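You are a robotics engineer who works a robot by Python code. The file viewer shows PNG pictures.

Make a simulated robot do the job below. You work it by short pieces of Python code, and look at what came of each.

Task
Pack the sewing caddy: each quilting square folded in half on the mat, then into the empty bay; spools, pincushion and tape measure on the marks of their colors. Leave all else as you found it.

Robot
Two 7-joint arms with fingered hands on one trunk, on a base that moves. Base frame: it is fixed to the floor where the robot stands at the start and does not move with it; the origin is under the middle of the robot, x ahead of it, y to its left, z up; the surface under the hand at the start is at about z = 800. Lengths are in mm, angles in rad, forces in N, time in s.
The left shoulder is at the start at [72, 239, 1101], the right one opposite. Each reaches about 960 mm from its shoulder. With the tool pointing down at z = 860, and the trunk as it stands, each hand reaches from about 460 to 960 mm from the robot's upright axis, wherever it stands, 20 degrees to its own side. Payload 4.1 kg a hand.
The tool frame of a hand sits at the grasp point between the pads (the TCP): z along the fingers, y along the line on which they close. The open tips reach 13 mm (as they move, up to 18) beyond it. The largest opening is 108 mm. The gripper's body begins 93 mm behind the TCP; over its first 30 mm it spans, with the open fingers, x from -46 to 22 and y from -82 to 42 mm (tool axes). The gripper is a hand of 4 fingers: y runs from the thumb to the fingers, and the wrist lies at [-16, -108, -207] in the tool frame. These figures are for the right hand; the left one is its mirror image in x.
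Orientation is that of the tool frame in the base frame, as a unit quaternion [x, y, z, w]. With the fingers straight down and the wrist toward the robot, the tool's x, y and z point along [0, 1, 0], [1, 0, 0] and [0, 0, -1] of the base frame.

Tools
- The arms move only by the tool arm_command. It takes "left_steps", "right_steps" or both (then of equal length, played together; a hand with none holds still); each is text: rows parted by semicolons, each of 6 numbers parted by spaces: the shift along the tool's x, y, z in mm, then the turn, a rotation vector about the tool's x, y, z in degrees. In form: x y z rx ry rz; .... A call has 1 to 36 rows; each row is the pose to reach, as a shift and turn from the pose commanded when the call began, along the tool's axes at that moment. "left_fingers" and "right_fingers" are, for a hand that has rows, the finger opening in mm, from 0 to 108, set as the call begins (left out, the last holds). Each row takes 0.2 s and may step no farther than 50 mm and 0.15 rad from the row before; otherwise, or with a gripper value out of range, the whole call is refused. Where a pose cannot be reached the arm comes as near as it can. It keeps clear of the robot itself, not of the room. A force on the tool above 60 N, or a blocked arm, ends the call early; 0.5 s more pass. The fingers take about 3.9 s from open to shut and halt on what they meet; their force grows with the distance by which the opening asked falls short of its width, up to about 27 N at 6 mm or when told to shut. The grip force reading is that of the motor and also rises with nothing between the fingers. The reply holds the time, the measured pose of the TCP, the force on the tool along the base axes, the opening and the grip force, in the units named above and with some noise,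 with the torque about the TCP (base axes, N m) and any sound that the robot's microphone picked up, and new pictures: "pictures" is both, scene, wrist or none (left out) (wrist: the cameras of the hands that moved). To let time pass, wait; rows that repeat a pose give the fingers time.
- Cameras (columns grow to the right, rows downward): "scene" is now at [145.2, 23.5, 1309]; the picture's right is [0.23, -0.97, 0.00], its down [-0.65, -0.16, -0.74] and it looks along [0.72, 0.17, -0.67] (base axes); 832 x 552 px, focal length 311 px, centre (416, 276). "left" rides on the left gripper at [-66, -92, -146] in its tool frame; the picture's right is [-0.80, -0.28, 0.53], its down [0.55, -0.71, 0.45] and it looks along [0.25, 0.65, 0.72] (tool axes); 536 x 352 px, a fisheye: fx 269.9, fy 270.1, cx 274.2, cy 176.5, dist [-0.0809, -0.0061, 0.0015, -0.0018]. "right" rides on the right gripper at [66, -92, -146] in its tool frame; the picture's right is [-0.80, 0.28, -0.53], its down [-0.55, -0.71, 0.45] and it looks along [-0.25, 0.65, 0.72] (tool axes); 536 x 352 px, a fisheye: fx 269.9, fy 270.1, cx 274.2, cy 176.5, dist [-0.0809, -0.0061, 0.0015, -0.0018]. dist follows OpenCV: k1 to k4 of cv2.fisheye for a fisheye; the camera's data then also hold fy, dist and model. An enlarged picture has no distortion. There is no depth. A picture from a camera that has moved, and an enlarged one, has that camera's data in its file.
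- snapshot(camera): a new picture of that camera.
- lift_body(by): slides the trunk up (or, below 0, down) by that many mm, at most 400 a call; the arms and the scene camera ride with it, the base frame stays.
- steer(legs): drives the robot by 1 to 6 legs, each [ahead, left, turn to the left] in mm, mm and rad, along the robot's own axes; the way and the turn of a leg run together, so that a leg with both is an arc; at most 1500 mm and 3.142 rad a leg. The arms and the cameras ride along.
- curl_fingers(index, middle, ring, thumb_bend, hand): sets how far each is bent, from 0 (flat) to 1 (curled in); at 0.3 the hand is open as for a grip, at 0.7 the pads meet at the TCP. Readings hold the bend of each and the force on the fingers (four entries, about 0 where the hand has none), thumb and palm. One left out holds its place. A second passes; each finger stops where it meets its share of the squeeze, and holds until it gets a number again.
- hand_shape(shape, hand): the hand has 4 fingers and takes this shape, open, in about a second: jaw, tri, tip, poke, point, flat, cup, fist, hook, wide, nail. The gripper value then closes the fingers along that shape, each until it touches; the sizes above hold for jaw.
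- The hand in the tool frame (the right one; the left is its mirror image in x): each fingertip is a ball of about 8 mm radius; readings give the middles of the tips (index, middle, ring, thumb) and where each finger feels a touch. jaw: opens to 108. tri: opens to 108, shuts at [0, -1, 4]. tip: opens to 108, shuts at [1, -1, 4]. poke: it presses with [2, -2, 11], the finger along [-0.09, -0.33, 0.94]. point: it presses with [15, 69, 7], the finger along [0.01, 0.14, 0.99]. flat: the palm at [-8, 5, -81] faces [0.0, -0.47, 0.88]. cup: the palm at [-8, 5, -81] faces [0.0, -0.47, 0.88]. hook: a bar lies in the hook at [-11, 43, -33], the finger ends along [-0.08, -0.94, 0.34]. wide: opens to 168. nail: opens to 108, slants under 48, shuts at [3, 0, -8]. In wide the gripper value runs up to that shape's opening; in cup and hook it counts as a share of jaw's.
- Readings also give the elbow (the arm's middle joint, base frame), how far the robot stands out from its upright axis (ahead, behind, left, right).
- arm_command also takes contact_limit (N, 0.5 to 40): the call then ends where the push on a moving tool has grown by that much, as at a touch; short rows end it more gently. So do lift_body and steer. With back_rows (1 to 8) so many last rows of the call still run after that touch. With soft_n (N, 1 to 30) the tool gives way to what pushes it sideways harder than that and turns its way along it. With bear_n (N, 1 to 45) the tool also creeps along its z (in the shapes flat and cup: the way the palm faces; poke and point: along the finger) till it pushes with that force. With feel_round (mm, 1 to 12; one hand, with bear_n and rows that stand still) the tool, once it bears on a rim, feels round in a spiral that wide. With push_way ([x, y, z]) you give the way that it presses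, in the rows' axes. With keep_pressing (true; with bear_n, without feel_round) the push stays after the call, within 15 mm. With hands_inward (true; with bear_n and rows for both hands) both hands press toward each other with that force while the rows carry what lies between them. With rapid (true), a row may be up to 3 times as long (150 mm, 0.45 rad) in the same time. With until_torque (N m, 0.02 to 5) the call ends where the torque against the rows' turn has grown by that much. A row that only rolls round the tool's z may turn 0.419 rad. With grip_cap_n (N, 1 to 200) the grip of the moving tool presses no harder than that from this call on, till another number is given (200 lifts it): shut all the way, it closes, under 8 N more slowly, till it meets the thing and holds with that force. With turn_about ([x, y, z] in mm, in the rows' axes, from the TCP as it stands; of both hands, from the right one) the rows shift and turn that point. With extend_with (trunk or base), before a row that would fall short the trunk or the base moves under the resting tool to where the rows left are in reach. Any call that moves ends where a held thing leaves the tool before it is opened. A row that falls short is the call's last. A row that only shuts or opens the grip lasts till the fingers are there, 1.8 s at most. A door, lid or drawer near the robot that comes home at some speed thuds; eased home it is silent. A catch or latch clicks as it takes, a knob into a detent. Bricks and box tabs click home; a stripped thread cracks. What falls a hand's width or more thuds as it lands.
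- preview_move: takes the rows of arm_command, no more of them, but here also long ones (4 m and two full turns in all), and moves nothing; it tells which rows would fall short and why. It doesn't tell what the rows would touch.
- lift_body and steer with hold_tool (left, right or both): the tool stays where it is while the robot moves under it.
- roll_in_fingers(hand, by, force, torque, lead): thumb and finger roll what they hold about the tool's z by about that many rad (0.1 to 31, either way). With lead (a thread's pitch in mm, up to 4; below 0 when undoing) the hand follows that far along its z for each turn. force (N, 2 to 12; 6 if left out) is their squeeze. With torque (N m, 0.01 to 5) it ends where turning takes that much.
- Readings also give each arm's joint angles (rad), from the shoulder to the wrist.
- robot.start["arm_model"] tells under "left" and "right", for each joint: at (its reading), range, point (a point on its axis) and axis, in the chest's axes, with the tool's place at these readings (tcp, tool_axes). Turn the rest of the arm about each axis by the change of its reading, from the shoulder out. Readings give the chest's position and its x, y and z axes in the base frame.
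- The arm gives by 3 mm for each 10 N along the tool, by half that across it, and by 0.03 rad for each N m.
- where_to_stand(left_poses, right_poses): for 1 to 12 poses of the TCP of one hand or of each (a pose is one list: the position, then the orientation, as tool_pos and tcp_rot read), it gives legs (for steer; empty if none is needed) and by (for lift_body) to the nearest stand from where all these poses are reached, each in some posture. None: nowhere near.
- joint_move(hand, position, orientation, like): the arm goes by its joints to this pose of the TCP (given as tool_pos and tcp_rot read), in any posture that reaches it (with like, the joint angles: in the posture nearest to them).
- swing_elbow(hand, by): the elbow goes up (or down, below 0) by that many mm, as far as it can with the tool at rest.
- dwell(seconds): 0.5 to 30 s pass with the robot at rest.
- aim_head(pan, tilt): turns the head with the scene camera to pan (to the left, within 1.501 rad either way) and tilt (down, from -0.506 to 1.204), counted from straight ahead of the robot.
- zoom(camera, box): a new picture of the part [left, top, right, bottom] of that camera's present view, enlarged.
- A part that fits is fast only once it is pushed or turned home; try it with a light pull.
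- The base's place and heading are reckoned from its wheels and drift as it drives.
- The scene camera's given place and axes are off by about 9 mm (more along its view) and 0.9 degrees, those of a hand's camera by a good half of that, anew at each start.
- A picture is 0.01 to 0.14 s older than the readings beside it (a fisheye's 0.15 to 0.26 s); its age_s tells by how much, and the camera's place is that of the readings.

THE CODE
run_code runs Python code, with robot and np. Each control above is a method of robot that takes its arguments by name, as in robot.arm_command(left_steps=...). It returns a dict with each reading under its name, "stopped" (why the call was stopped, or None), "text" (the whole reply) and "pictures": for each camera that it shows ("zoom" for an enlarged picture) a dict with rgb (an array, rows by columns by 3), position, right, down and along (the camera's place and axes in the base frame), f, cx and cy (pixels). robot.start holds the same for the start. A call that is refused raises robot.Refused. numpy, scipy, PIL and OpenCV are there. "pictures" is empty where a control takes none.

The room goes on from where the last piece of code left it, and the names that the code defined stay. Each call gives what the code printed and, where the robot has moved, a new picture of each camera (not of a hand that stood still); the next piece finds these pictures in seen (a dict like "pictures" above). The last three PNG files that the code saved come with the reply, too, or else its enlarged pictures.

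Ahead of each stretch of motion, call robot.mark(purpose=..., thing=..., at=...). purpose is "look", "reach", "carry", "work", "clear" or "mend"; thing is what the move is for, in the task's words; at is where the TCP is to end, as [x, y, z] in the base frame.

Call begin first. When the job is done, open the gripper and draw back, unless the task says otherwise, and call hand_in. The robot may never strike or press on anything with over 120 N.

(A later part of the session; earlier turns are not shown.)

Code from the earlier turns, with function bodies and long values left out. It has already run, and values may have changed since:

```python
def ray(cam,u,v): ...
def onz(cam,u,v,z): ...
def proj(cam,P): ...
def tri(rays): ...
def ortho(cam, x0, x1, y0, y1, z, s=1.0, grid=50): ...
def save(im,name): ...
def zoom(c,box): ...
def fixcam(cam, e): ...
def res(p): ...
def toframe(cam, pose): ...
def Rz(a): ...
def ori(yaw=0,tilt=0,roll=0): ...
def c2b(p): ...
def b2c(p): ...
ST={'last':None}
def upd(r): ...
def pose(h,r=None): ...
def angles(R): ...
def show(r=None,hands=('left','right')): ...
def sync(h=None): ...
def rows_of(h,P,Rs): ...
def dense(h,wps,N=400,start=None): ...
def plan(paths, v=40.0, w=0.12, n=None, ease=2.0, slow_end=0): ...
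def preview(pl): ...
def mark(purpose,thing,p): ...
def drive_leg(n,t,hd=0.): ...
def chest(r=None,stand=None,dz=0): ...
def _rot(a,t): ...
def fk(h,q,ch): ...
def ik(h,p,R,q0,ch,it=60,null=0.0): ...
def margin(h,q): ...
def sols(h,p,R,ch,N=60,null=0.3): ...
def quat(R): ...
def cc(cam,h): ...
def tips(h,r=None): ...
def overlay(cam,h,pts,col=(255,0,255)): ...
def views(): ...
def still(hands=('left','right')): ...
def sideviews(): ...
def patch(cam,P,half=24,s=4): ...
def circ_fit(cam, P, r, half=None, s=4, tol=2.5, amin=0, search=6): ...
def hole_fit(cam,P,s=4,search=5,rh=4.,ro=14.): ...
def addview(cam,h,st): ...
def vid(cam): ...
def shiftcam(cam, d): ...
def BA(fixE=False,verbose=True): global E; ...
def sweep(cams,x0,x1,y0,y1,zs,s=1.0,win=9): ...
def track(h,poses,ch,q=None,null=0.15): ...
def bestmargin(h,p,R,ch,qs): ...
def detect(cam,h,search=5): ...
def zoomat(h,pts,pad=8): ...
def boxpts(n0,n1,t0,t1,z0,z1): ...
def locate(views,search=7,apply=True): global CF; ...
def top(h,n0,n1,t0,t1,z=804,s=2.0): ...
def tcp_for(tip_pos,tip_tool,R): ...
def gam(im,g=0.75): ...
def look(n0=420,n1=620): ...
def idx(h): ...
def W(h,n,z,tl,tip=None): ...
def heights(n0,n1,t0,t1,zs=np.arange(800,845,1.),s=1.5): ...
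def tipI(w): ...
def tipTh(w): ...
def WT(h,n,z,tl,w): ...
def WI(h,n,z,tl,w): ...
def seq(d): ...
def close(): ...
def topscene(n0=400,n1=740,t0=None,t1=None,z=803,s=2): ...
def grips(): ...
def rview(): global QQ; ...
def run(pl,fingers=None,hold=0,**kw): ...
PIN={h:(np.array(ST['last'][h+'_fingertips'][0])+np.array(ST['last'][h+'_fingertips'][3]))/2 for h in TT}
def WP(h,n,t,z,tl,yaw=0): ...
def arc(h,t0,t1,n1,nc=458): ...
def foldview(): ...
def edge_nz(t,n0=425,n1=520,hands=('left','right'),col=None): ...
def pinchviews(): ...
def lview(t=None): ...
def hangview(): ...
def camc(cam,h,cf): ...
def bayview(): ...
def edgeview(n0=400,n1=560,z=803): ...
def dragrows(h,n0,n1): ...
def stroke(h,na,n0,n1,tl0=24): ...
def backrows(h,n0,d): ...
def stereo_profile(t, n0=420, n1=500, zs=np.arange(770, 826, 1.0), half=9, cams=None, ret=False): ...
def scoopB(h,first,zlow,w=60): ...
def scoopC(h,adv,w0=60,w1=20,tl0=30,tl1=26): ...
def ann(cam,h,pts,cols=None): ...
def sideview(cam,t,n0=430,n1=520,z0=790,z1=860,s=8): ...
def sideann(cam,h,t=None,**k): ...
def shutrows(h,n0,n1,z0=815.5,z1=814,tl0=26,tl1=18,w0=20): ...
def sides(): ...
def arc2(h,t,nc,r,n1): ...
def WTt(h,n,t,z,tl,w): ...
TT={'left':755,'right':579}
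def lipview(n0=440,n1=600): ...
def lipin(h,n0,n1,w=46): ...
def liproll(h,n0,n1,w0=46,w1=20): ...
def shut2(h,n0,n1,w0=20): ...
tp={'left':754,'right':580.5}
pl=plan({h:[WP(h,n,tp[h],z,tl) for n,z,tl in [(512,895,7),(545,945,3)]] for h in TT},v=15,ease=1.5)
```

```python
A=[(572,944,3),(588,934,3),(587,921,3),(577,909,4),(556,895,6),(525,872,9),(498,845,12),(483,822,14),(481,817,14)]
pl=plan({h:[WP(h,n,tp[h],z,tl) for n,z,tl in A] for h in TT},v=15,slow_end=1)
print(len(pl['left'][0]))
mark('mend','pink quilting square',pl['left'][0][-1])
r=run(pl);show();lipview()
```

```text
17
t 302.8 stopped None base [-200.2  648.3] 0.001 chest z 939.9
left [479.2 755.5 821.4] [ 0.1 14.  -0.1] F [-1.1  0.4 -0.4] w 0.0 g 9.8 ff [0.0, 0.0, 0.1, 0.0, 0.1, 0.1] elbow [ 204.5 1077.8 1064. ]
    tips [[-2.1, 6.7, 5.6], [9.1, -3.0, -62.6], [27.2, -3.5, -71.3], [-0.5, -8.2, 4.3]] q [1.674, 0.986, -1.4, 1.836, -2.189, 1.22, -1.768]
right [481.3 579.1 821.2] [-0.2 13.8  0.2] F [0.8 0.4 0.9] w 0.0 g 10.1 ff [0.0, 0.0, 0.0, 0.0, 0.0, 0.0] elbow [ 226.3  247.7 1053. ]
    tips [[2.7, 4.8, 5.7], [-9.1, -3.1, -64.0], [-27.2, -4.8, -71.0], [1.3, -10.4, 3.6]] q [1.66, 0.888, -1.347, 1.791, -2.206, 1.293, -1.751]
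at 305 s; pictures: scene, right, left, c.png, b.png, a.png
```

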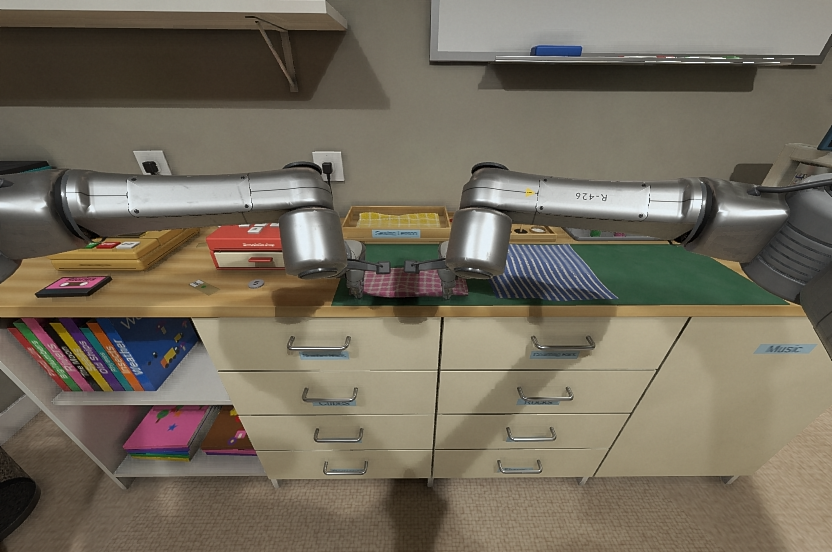

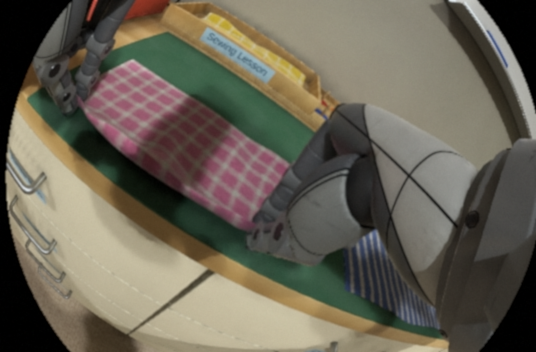

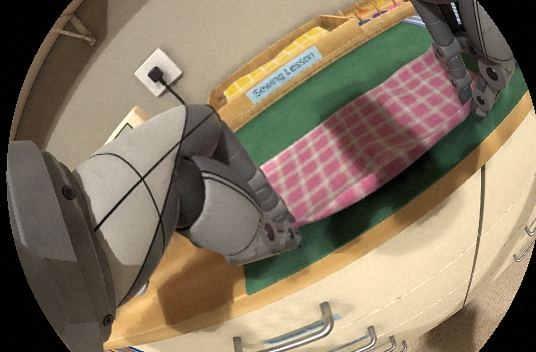

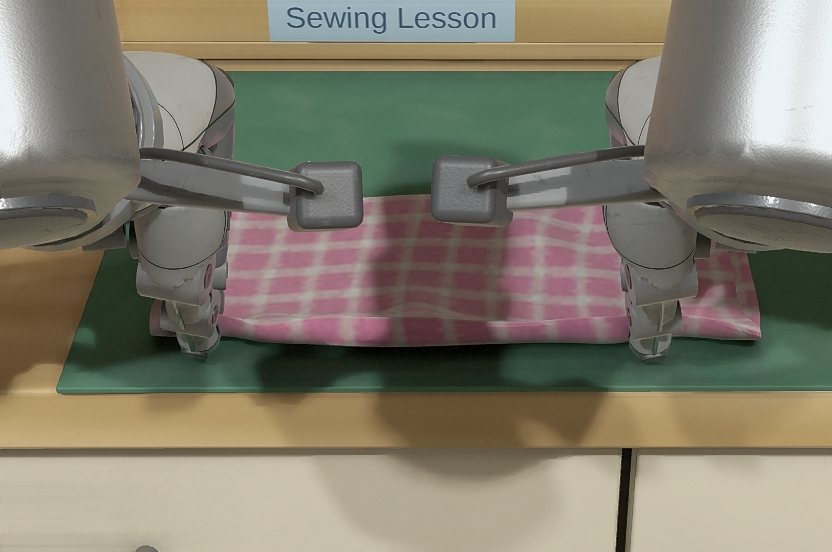

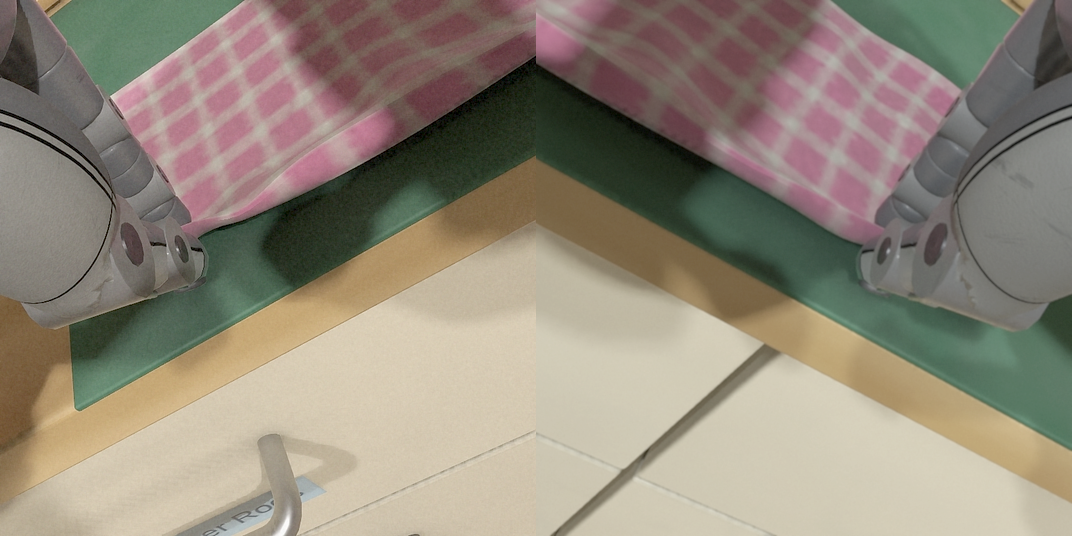

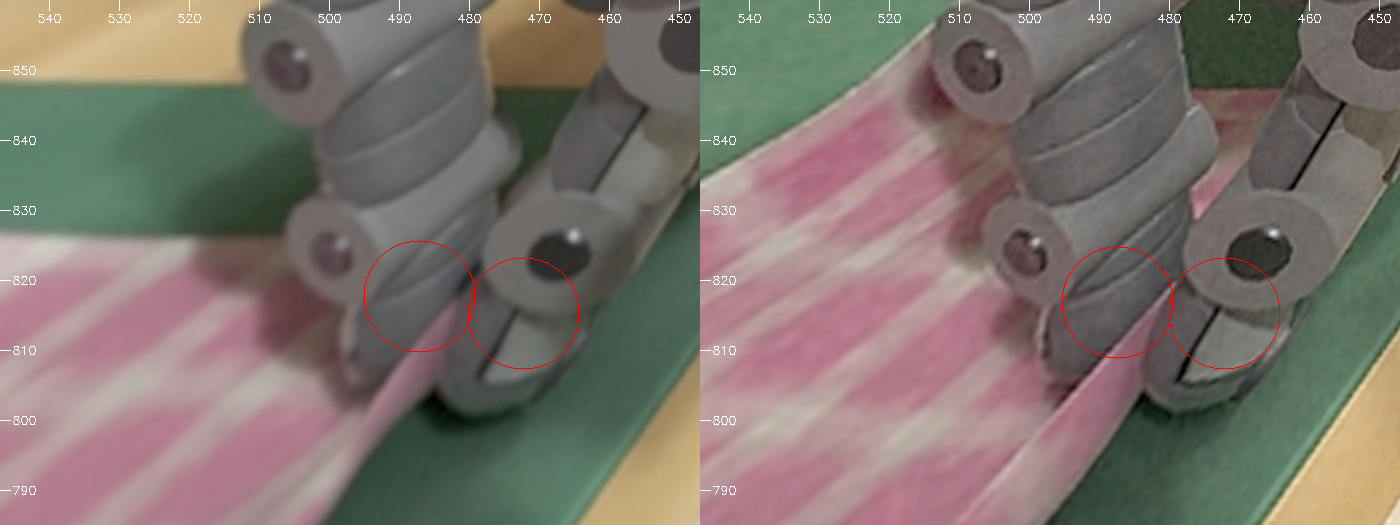

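```python
ims=[gam(ortho(cc(zoomat(h,boxpts(460,620,510,800,800,815),1),h),450,630,500,810,805,3,grid=20),.7) for h in('left','right')]
save(np.vstack(ims),'a.png');save(gam(zoomat('scene',boxpts(470,610,510,620,800,815),1)['rgb']),'b.png')
```

```text
at 311 s; pictures: a.png, b.png
```

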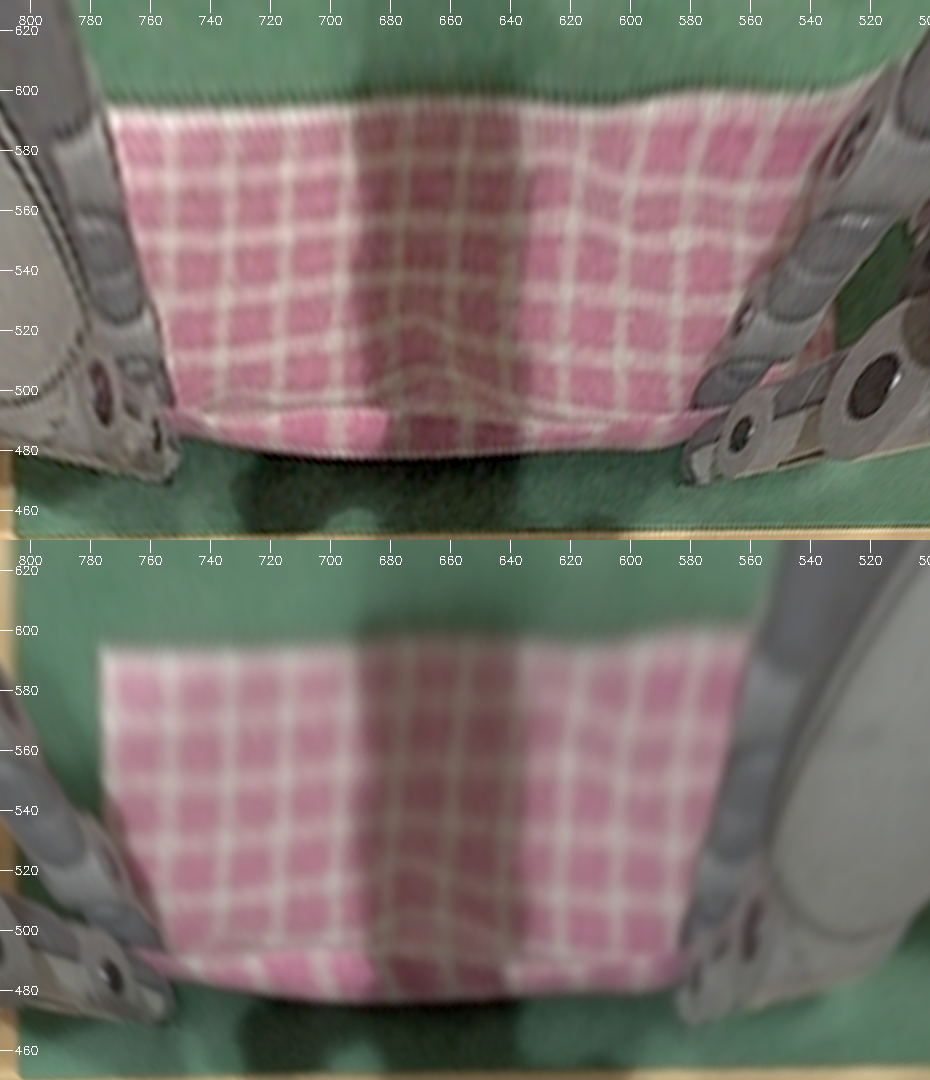

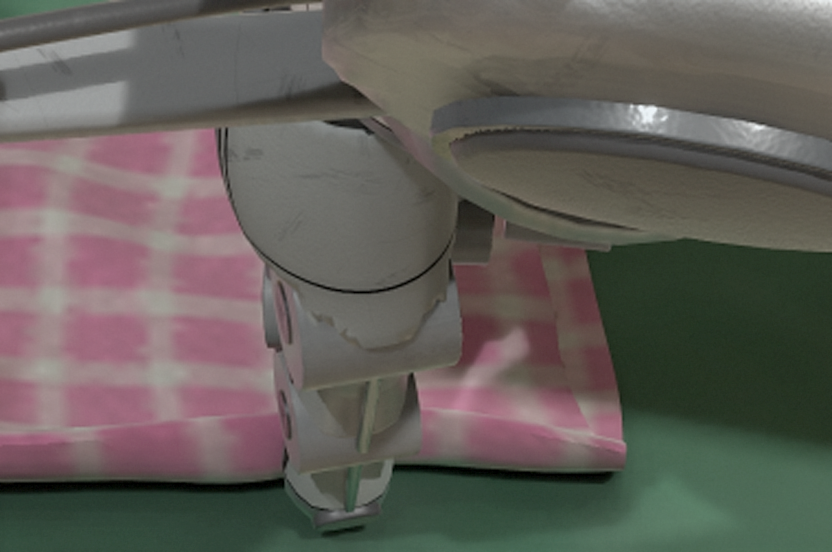

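```python
TT={'left':755,'right':579}
A=[(472,815.5,14),(471.5,815.5,15),(470,815.5,18),(467,815.5,21),(464,815.3,24),(462,815.2,26),(461,815,27),(461,815,27),(461,815,27)]
pl=seq({h:[WT(h,n,z,tl,min(38,max(0,5.6*(k-0.5)))) for k,(n,z,tl) in enumerate(A)] for h in TT})
mark('clear','pink quilting square',pl['left'][0][-1])
r=run(pl,fingers=38);show();lipview()
for h in TT: print(tips(h)[[0,3]])
```

```text
off left [-2.1 -0.1  1.1]
  off right [-2.1 -0.2 -0.7]
t 313.5 stopped None base [-200.3  648.3] 0.001 chest z 939.9
left [481.8 754.9 830.7] [-0.1 26.9  0. ] F [-2.3  0.9  1.1] w 40.9 g 0.1 ff [0.0, 0.1, 0.1, 0.1, 2.3, 0.1] elbow [ 203.8 1081.4 1058. ]
    tips [[0.3, 27.0, 3.5], [8.8, -3.8, -50.7], [27.4, -7.5, -60.0], [2.8, -31.4, 4.2]] q [1.655, 0.993, -1.403, 1.99, -2.477, 1.29, -1.578]
right [481.7 578.8 828.9] [-0.1 26.6 -0. ] F [-5.3  0.6 -0.9] w 42.0 g 0.1 ff [0.0, 0.1, 0.0, 0.1, 4.9, 0.0] elbow [ 226.2  244.6 1050. ]
    tips [[0.7, 27.2, 3.7], [-9.2, -4.0, -50.6], [-27.4, -8.2, -59.9], [-2.4, -32.5, 2.4]] q [1.651, 0.895, -1.372, 1.95, -2.482, 1.361, -1.569]
[[507.4 755.2 839.8]
 [455.7 757.8 812.8]]
[[507.7 579.5 837.8]
 [453.8 576.4 812.2]]
at 313 s; pictures: scene, right, left, c.png, b.png, a.png
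```

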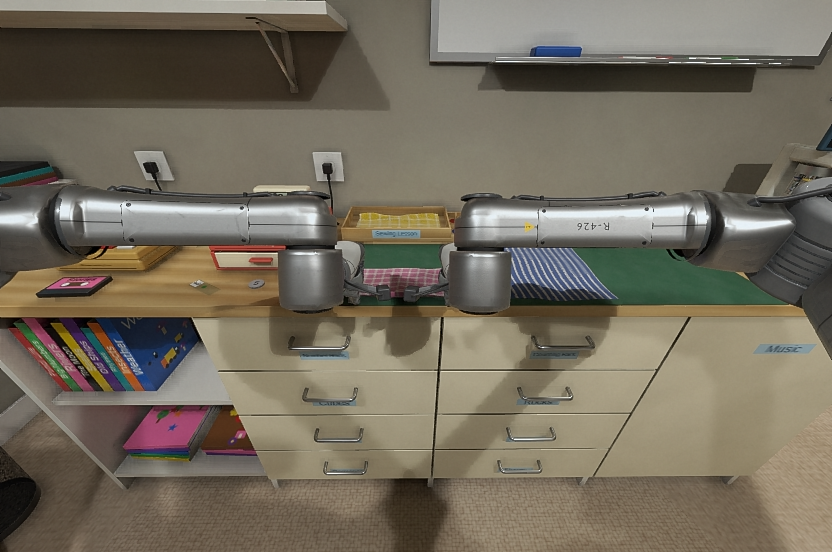

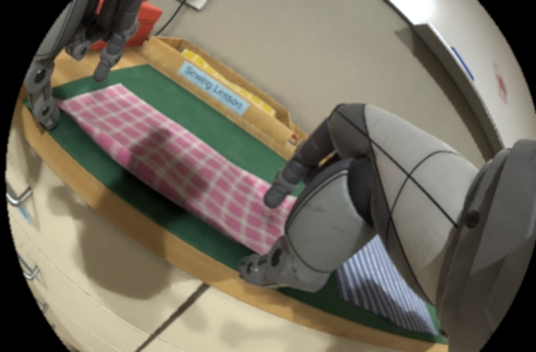

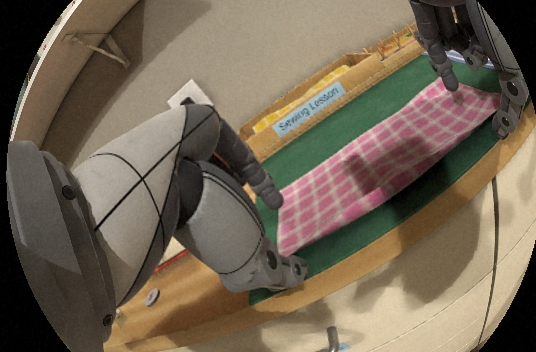

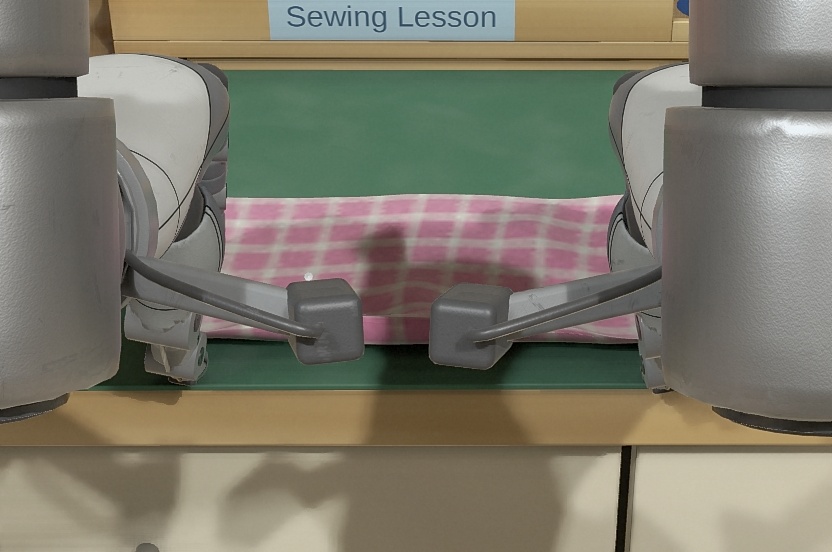

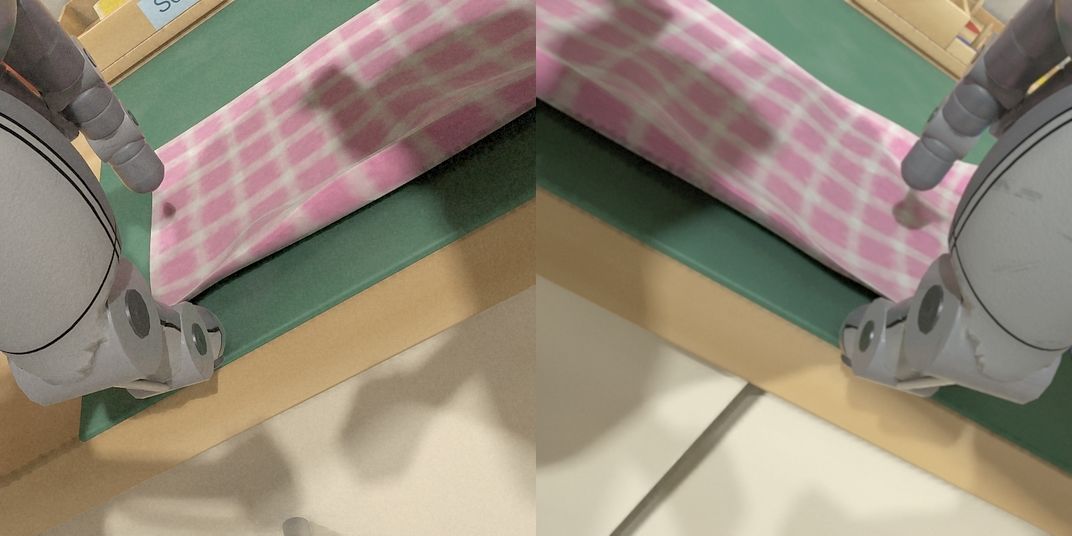

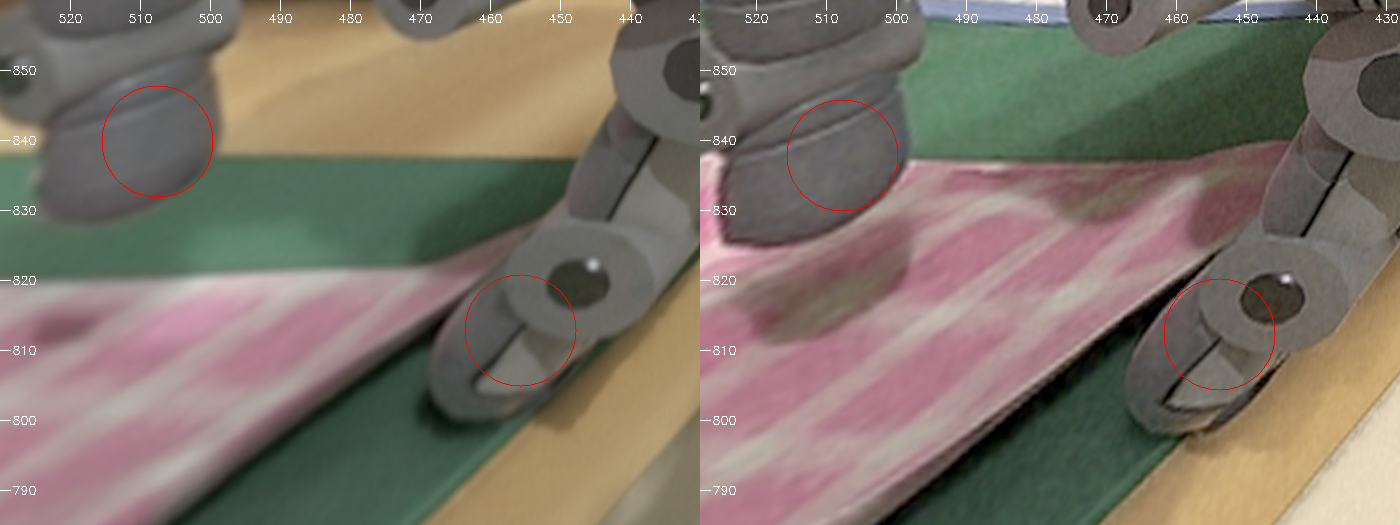

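```python
A=[(456,817,27),(455,818,27),(458,816.5,27),(463,814.6,27),(466.5,814.3,27),(469,816,26),(471.5,818.5,24),(474.5,819.5,21),(477.5,818,17),(479.5,816,13),(480,814.8,10),(480,814.5,9)]
pl=seq({h:[WT(h,n,z,tl,38) for n,z,tl in A] for h in TT})
mark('reach','pink quilting square',pl['left'][0][-1])
r=run(pl);show();lipview()
for h in TT: print(tips(h)[[0,3]])
```

```text
t 316.4 stopped None base [-200.2  648.3] 0.001 chest z 939.9
left [505.6 755.8 821.4] [ 0.2  9.2 -0.3] F [-0.9 -0.1  0.1] w 40.7 g 0.0 ff [0.0, 0.1, 0.0, 0.0, 0.0, 0.0] elbow [ 212.8 1066.  1060. ]
    tips [[0.3, 27.0, 3.5], [8.8, -3.8, -50.7], [26.9, -6.6, -59.3], [1.6, -28.4, 2.9]] q [1.67, 0.948, -1.398, 1.67, -2.066, 1.176, -1.913]
right [505.4 578.9 821.1] [-0.   9.1 -0.2] F [-1.2 -0.3 -0.2] w 38.8 g 0.1 ff [0.0, 0.0, 0.0, 0.0, 0.1, 0.0] elbow [ 232.9  259.1 1051. ]
    tips [[0.7, 27.2, 3.7], [-9.2, -4.0, -50.6], [-27.4, -8.2, -59.9], [-2.2, -26.5, 3.0]] q [1.662, 0.857, -1.349, 1.635, -2.098, 1.248, -1.89]
[[532.8 756.2 822.3]
 [478.  757.3 814. ]]
[[532.8 579.6 821.8]
 [479.7 576.7 813.9]]
at 316 s; pictures: scene, right, left, c.png, b.png, a.png
```

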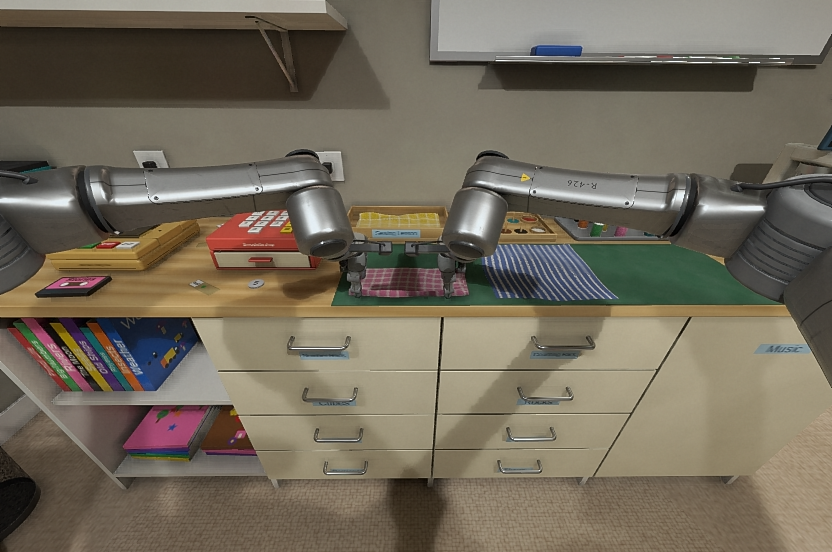

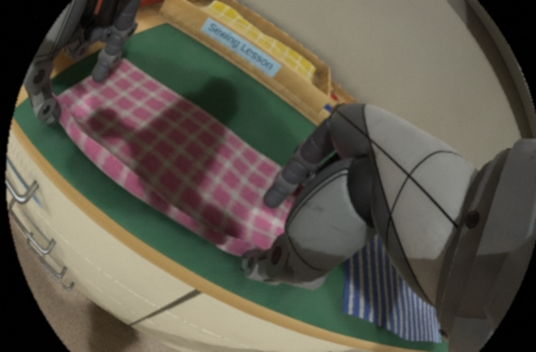

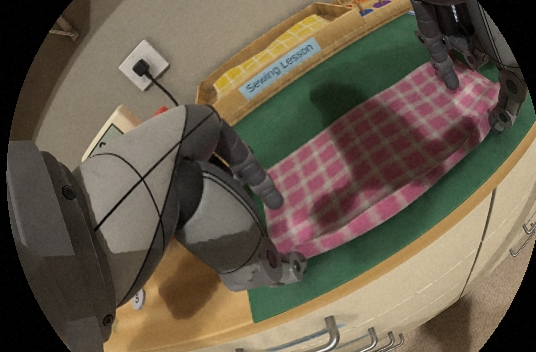

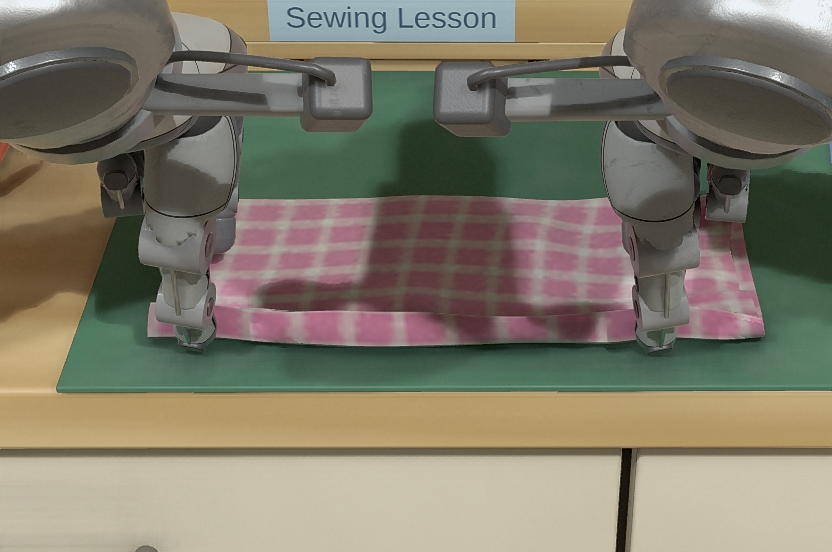

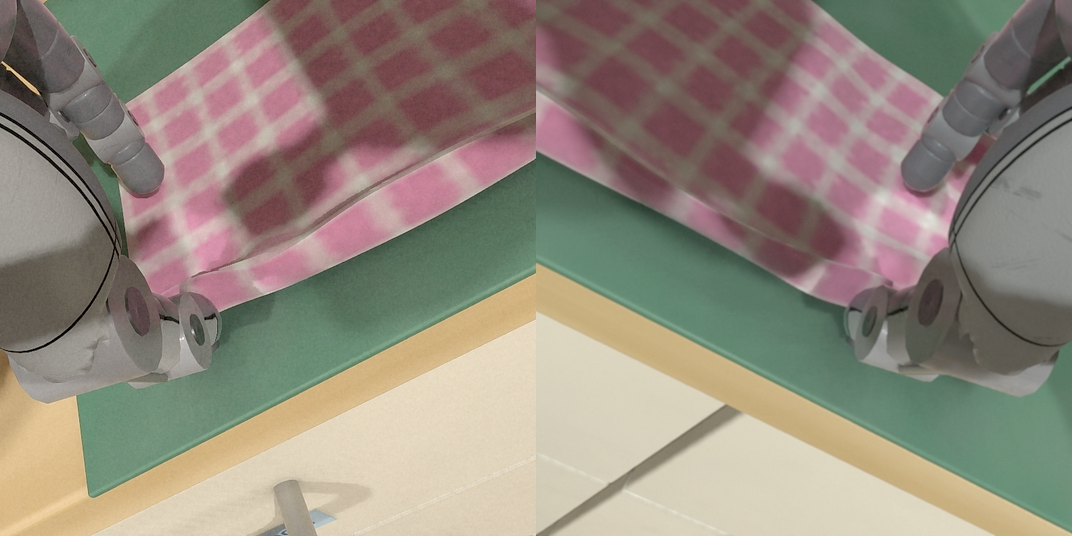

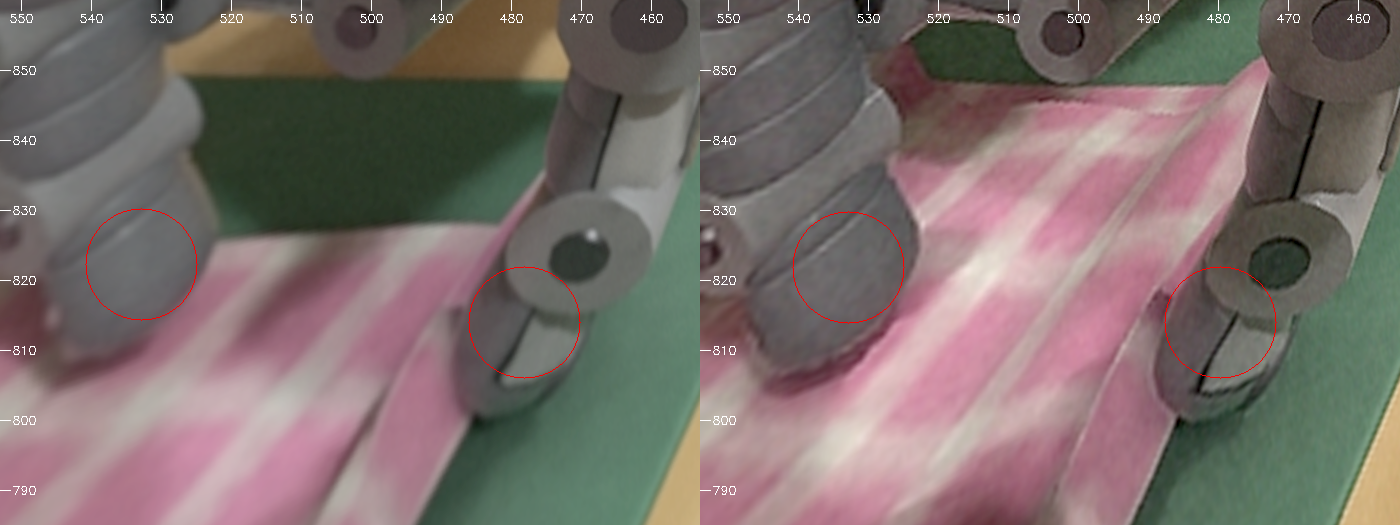

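```python
A=[(482,816.5,8),(484.5,818.5,5),(487,818,3.5),(488,816,4),(488,814.5,5),(488,814,6),(488,813.9,7),(488,813.9,8),(488,813.9,9),(488,813.9,10)]
pl=seq({h:[WT(h,n,z,tl,max(0,38-5.8*(k+0.7))) for k,(n,z,tl) in enumerate(A)] for h in TT})
mark('reach','pink quilting square',pl['left'][0][-1])
r=run(pl,fingers=0,grip_cap_n=10);show();lipview()
for h in TT: print(tips(h)[[0,3]])
```

```text
off left [-1.8  0.4  1.7]
t 318.9 stopped None base [-200.2  648.3] 0.001 chest z 940.3
left [493.7 755.4 819.5] [ 0.1 10.   0. ] F [-2.2  1.6  2.4] w 0.0 g 7.4 ff [0.0, 0.0, 0.0, 0.1, 0.1, 0.0] elbow [ 210.4 1068.  1065. ]
    tips [[-1.5, 7.0, 4.7], [8.8, -3.8, -50.7], [26.9, -6.6, -59.3], [-1.0, -9.8, 5.2]] q [1.684, 0.96, -1.419, 1.723, -2.087, 1.182, -1.866]
right [494.2 579.3 818.7] [ 0.1  9.8 -0.1] F [-1.   0.7  2.1] w 0.0 g 10.0 ff [0.0, 0.0, 0.0, 0.0, 0.9, 0.1] elbow [ 230.2  254.8 1052. ]
    tips [[5.1, 5.3, 4.9], [-8.7, -4.3, -56.6], [-27.0, -8.3, -65.1], [1.4, -8.6, 3.8]] q [1.66, 0.867, -1.353, 1.686, -2.121, 1.258, -1.848]
[[501.4 753.9 816.1]
 [484.9 754.4 812.7]]
[[500.2 584.4 814.8]
 [486.3 580.7 813.5]]
at 320 s; pictures: scene, right, left, c.png, b.png, a.png
```

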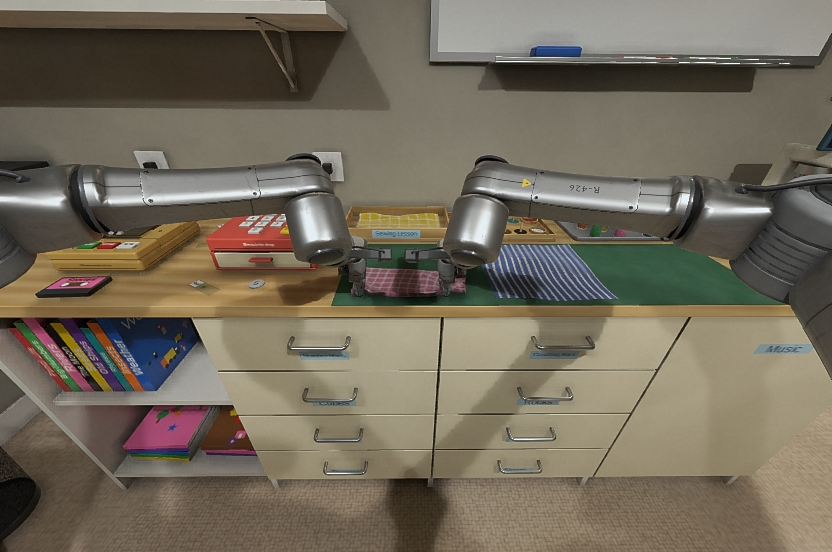

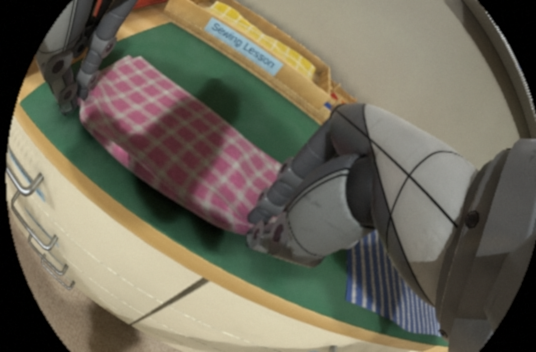

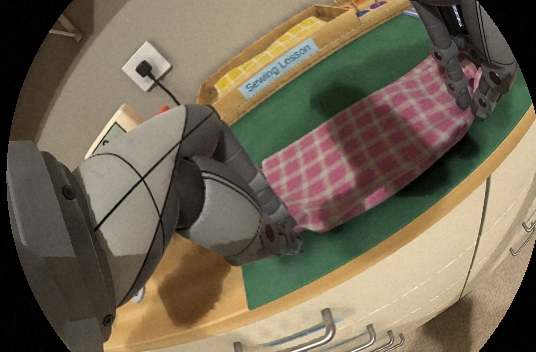

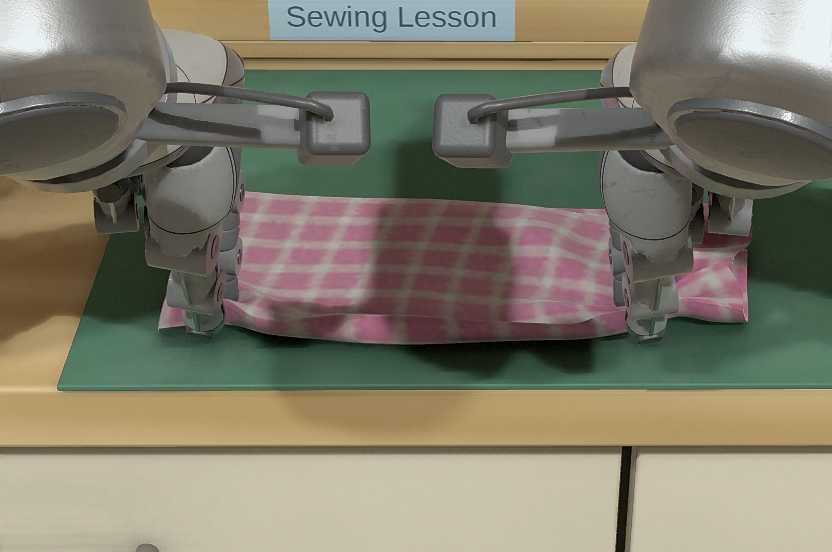

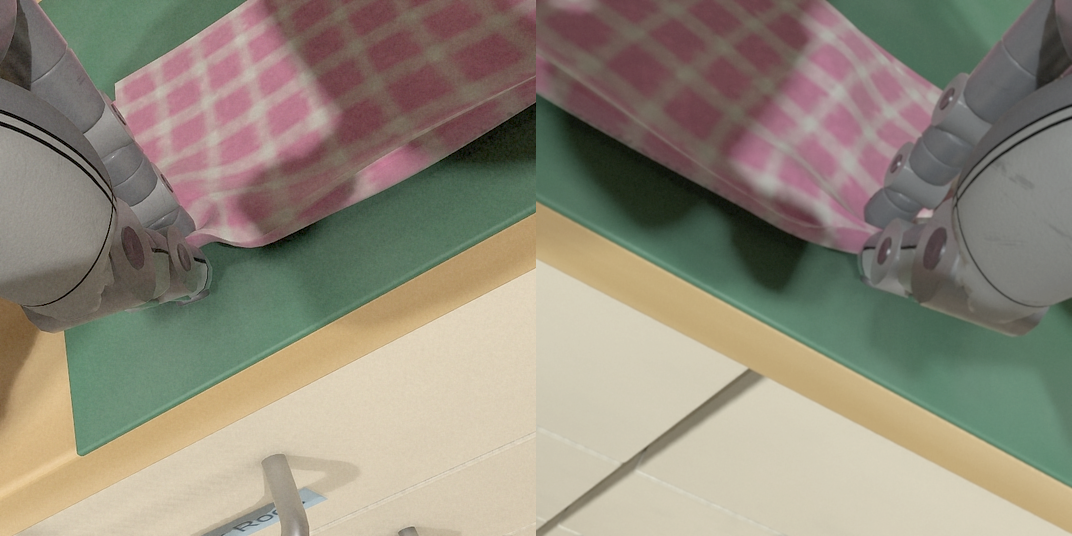

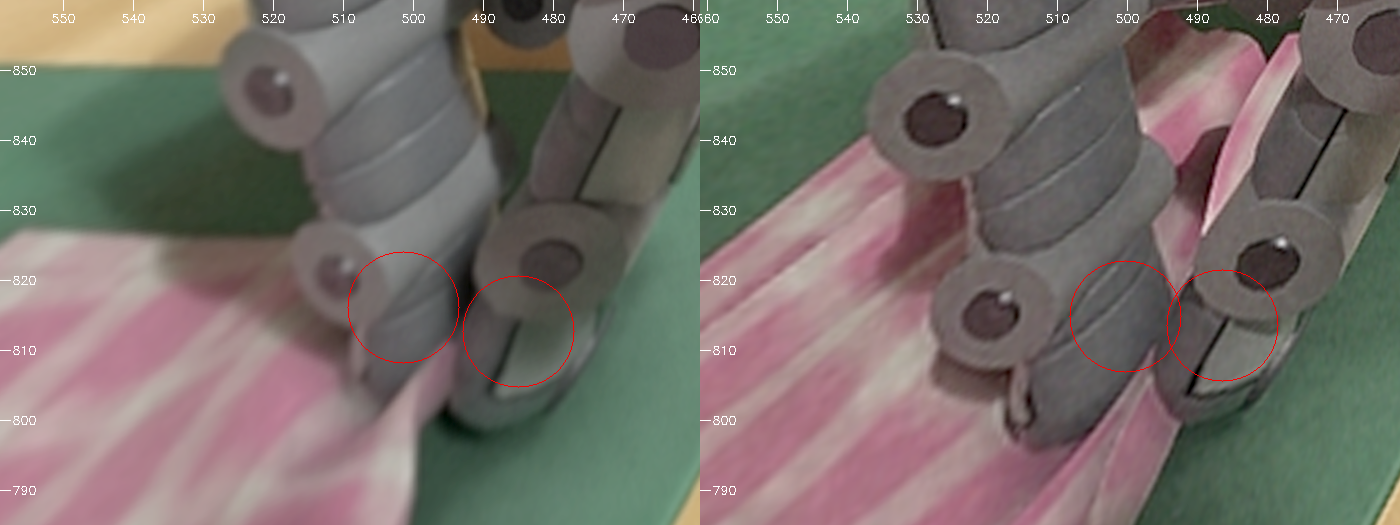

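```python
PIN={'left':np.array([-1.2,-1.,4.8]),'right':np.array([2.5,-1.6,4.4])}
tp={'left':754,'right':581.5}
pl=plan({h:[WP(h,n,tp[h],z,tl) for n,z,tl in [(494.5,825,10),(497,850,9)]] for h in TT},v=9,ease=1.5)
mark('carry','pink quilting square',pl['left'][0][-1])
r=run(pl);show();lipview()
```

```text
t 322.2 stopped None base [-200.1  648.3] 0.001 chest z 940.1
left [496.7 756.8 855.4] [0.1 9.2 0.3] F [32.4  6.4 -8.6] w 0.0 g 10.3 ff [0.1, 0.0, 0.0, 0.0, 0.0, 0.0] elbow [ 205.9 1067.6 1081. ]
    tips [[-6.6, 1.1, 3.4], [9.2, -1.8, -64.0], [27.2, -3.9, -70.7], [0.1, -11.1, 5.2]] q [1.73, 0.97, -1.395, 1.679, -2.007, 1.21, -1.939]
right [496.9 578.6 854.6] [ 0.1  9.3 -0.2] F [ 0.2  0.6 -0.2] w 0.0 g 10.1 ff [0.0, 0.0, 0.0, 0.0, 0.0, 0.0] elbow [ 226.1  255.4 1069. ]
    tips [[5.1, 5.3, 4.9], [-9.5, -2.4, -64.0], [-26.1, -3.4, -71.6], [1.4, -8.6, 3.8]] q [1.703, 0.881, -1.326, 1.649, -2.049, 1.281, -1.913]
at 325 s; pictures: scene, right, left, c.png, b.png, a.png
```

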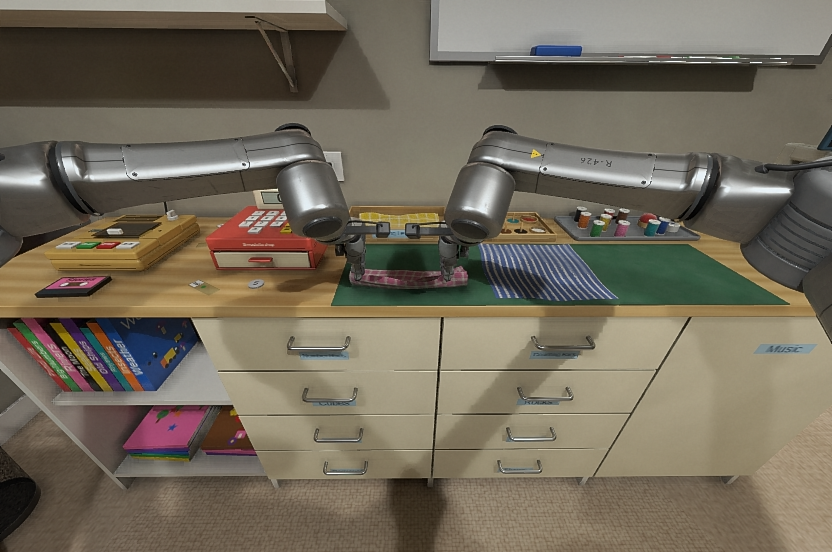

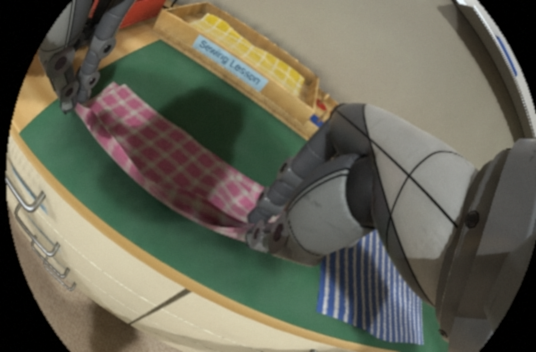

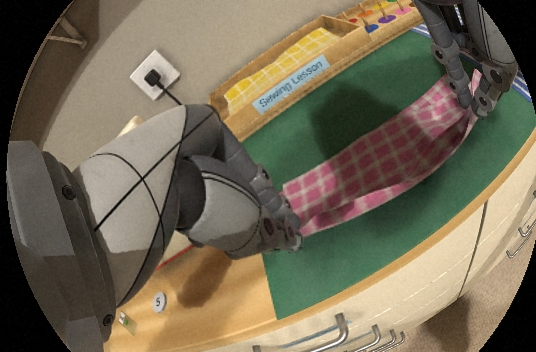

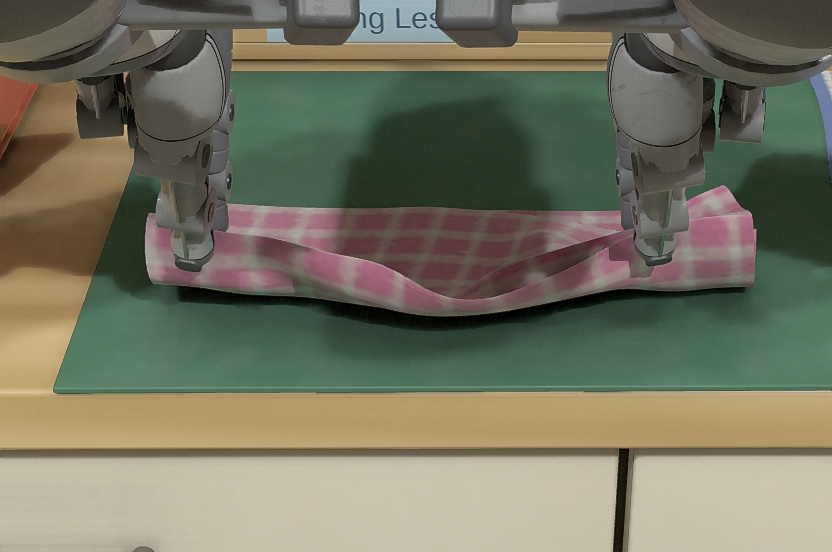

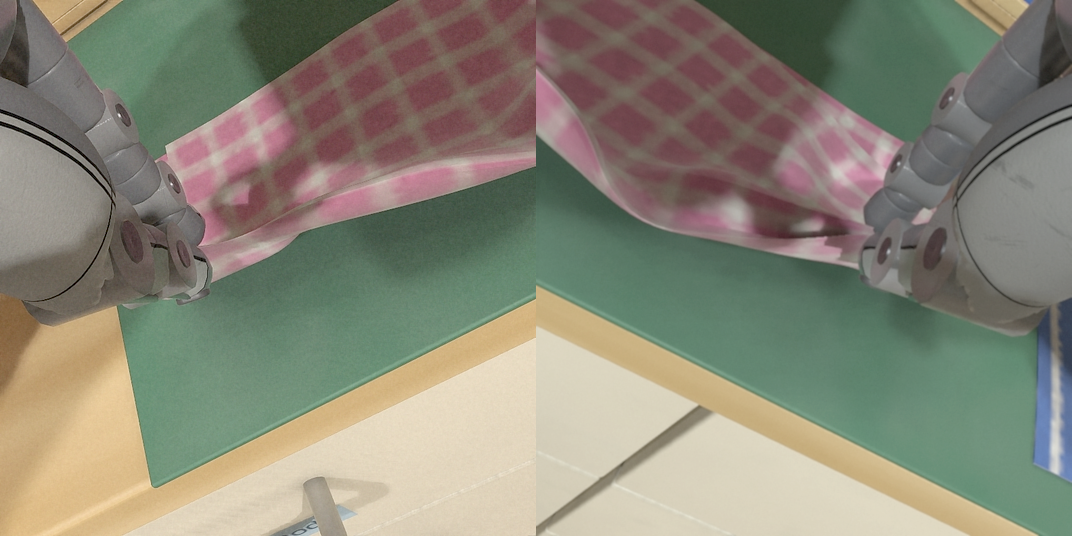

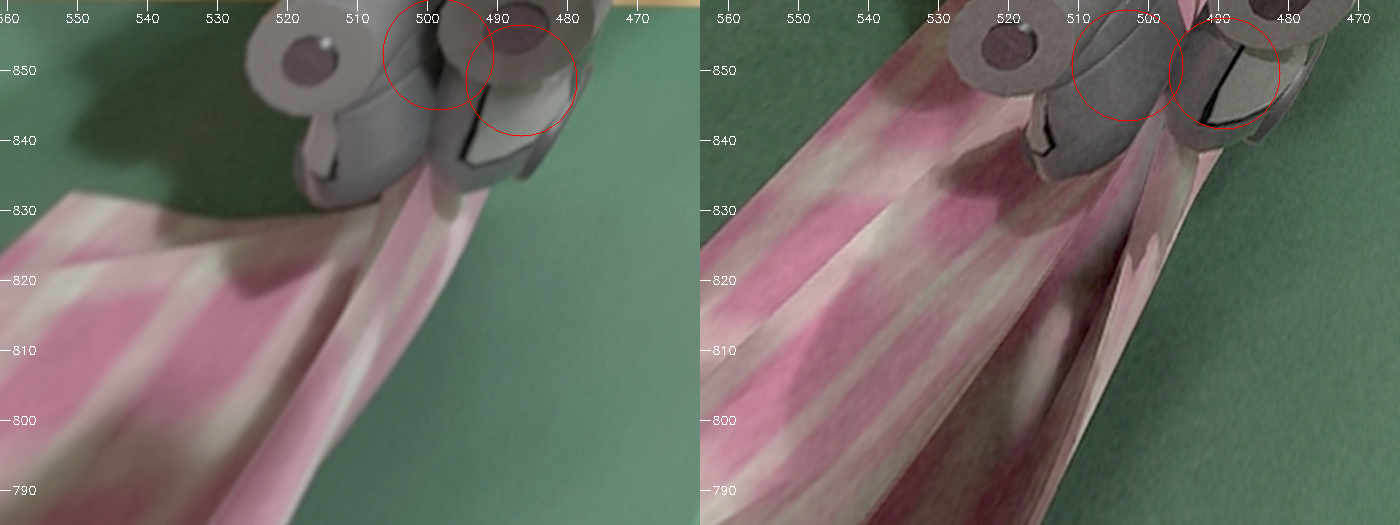

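```python
r=upd(robot.dwell(seconds=0.6));show();print(r['text'][:1500])
```

```text
t 325.7 stopped None base [-200.2  648.3] 0.001 chest z 940.1
left [496.5 755.8 855. ] [-0.   9.2 -0.1] F [-0.4 -0.2 -1.8] w 0.0 g 10.2 ff [0.0, 0.0, 0.1, 0.0, 0.0, 0.0] elbow [ 205. 1068. 1080.]
    tips [[-5.7, 2.3, 4.3], [9.2, -1.8, -64.0], [27.2, -3.9, -70.7], [-0.4, -8.4, 5.4]] q [1.726, 0.974, -1.393, 1.682, -2.007, 1.203, -1.939]
right [497.  577.9 854.5] [ 0.1  9.2 -0.1] F [-0.6  0.  -1.4] w 0.0 g 10.0 ff [0.1, 0.0, 0.0, 0.0, 0.0, 0.0] elbow [ 226.1  255.4 1069. ]
    tips [[5.1, 5.3, 4.9], [-9.5, -2.4, -64.0], [-26.1, -3.4, -71.6], [1.0, -10.0, 2.6]] q [1.705, 0.881, -1.326, 1.649, -2.049, 1.281, -1.913]
time_s: 325.7
left_tool_pos: [188.3, 884.6, 855.0]
left_tcp_rot: [0.562, 0.823, 0.066, 0.046]
left_force: [-0.3, -0.3, -1.8]
left_mean force: [-0.31, -0.36, -1.77]
left_moment: [-0.13, -0.32, -0.11]
left_gripper_width: 0.0
left_grip_force: 10.2
left_shape: tip
left_bend: [0.7, 1.0, 1.0, 0.7]
left_finger forces: [0.0, 0.0, 0.1, 0.0, 0.0, 0.0]
left_fingertips: [[-5.7, 2.3, 4.3], [9.2, -1.8, -64.0], [27.2, -3.9, -70.7], [-0.4, -8.4, 5.4]]
left_joint angles: [1.726, 0.974, -1.393, 1.682, -2.007, 1.203, -1.939]
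left_elbow: [-197.0, 1069.0, 1080.0]
right_tool_pos: [253.7, 719.1, 854.5]
right_tcp_rot: [0.561, 0.824, 0.066, 0.046]
right_force: [-0.6, -0.2, -1.4]
right_mean force: [-0.55, -0.19, -1.38]
right_moment: [0.08, -0.27, -0.03]
right_gripper_width: 0.0
right_grip_force: 10.0
right_shape: tip
right_bend: [0.7, 1.0, 1.0, 0.7]
right_finger forces: [0.1, 0.0, 0.0, 0.0, 0.0, 0.0]
right_fingertips: [[5.1, 5.3, 4.9], [-9.5, -2.4, -64.0], [-26.1, -3.4, -71.6], [1.0, -10.0, 2.6]]
right_joint angles: [1.705, 0.881, -1.326, 1.649, -2.049, 1.281, -1.913]
right_elbow: [119.0, 320.0, 1069.0]
trunk travel left (down, up): [-448.0, 492.0]
robot x, y, heading: [-421.2, 530.4, 0.374]
stands out: [730.0, 290.0, 500.0, 460.0]
chest position: [-416.0, 531.3, 940.1]
chest axes: [[0.9303, 0.3667, -0.0048], [-0.3667, 0.9303, -0.0001], [0.0045, 0.0019, 1.0]]
head pan, tilt: [0.0, 0.55]
at 326 s; pictures: scene
```

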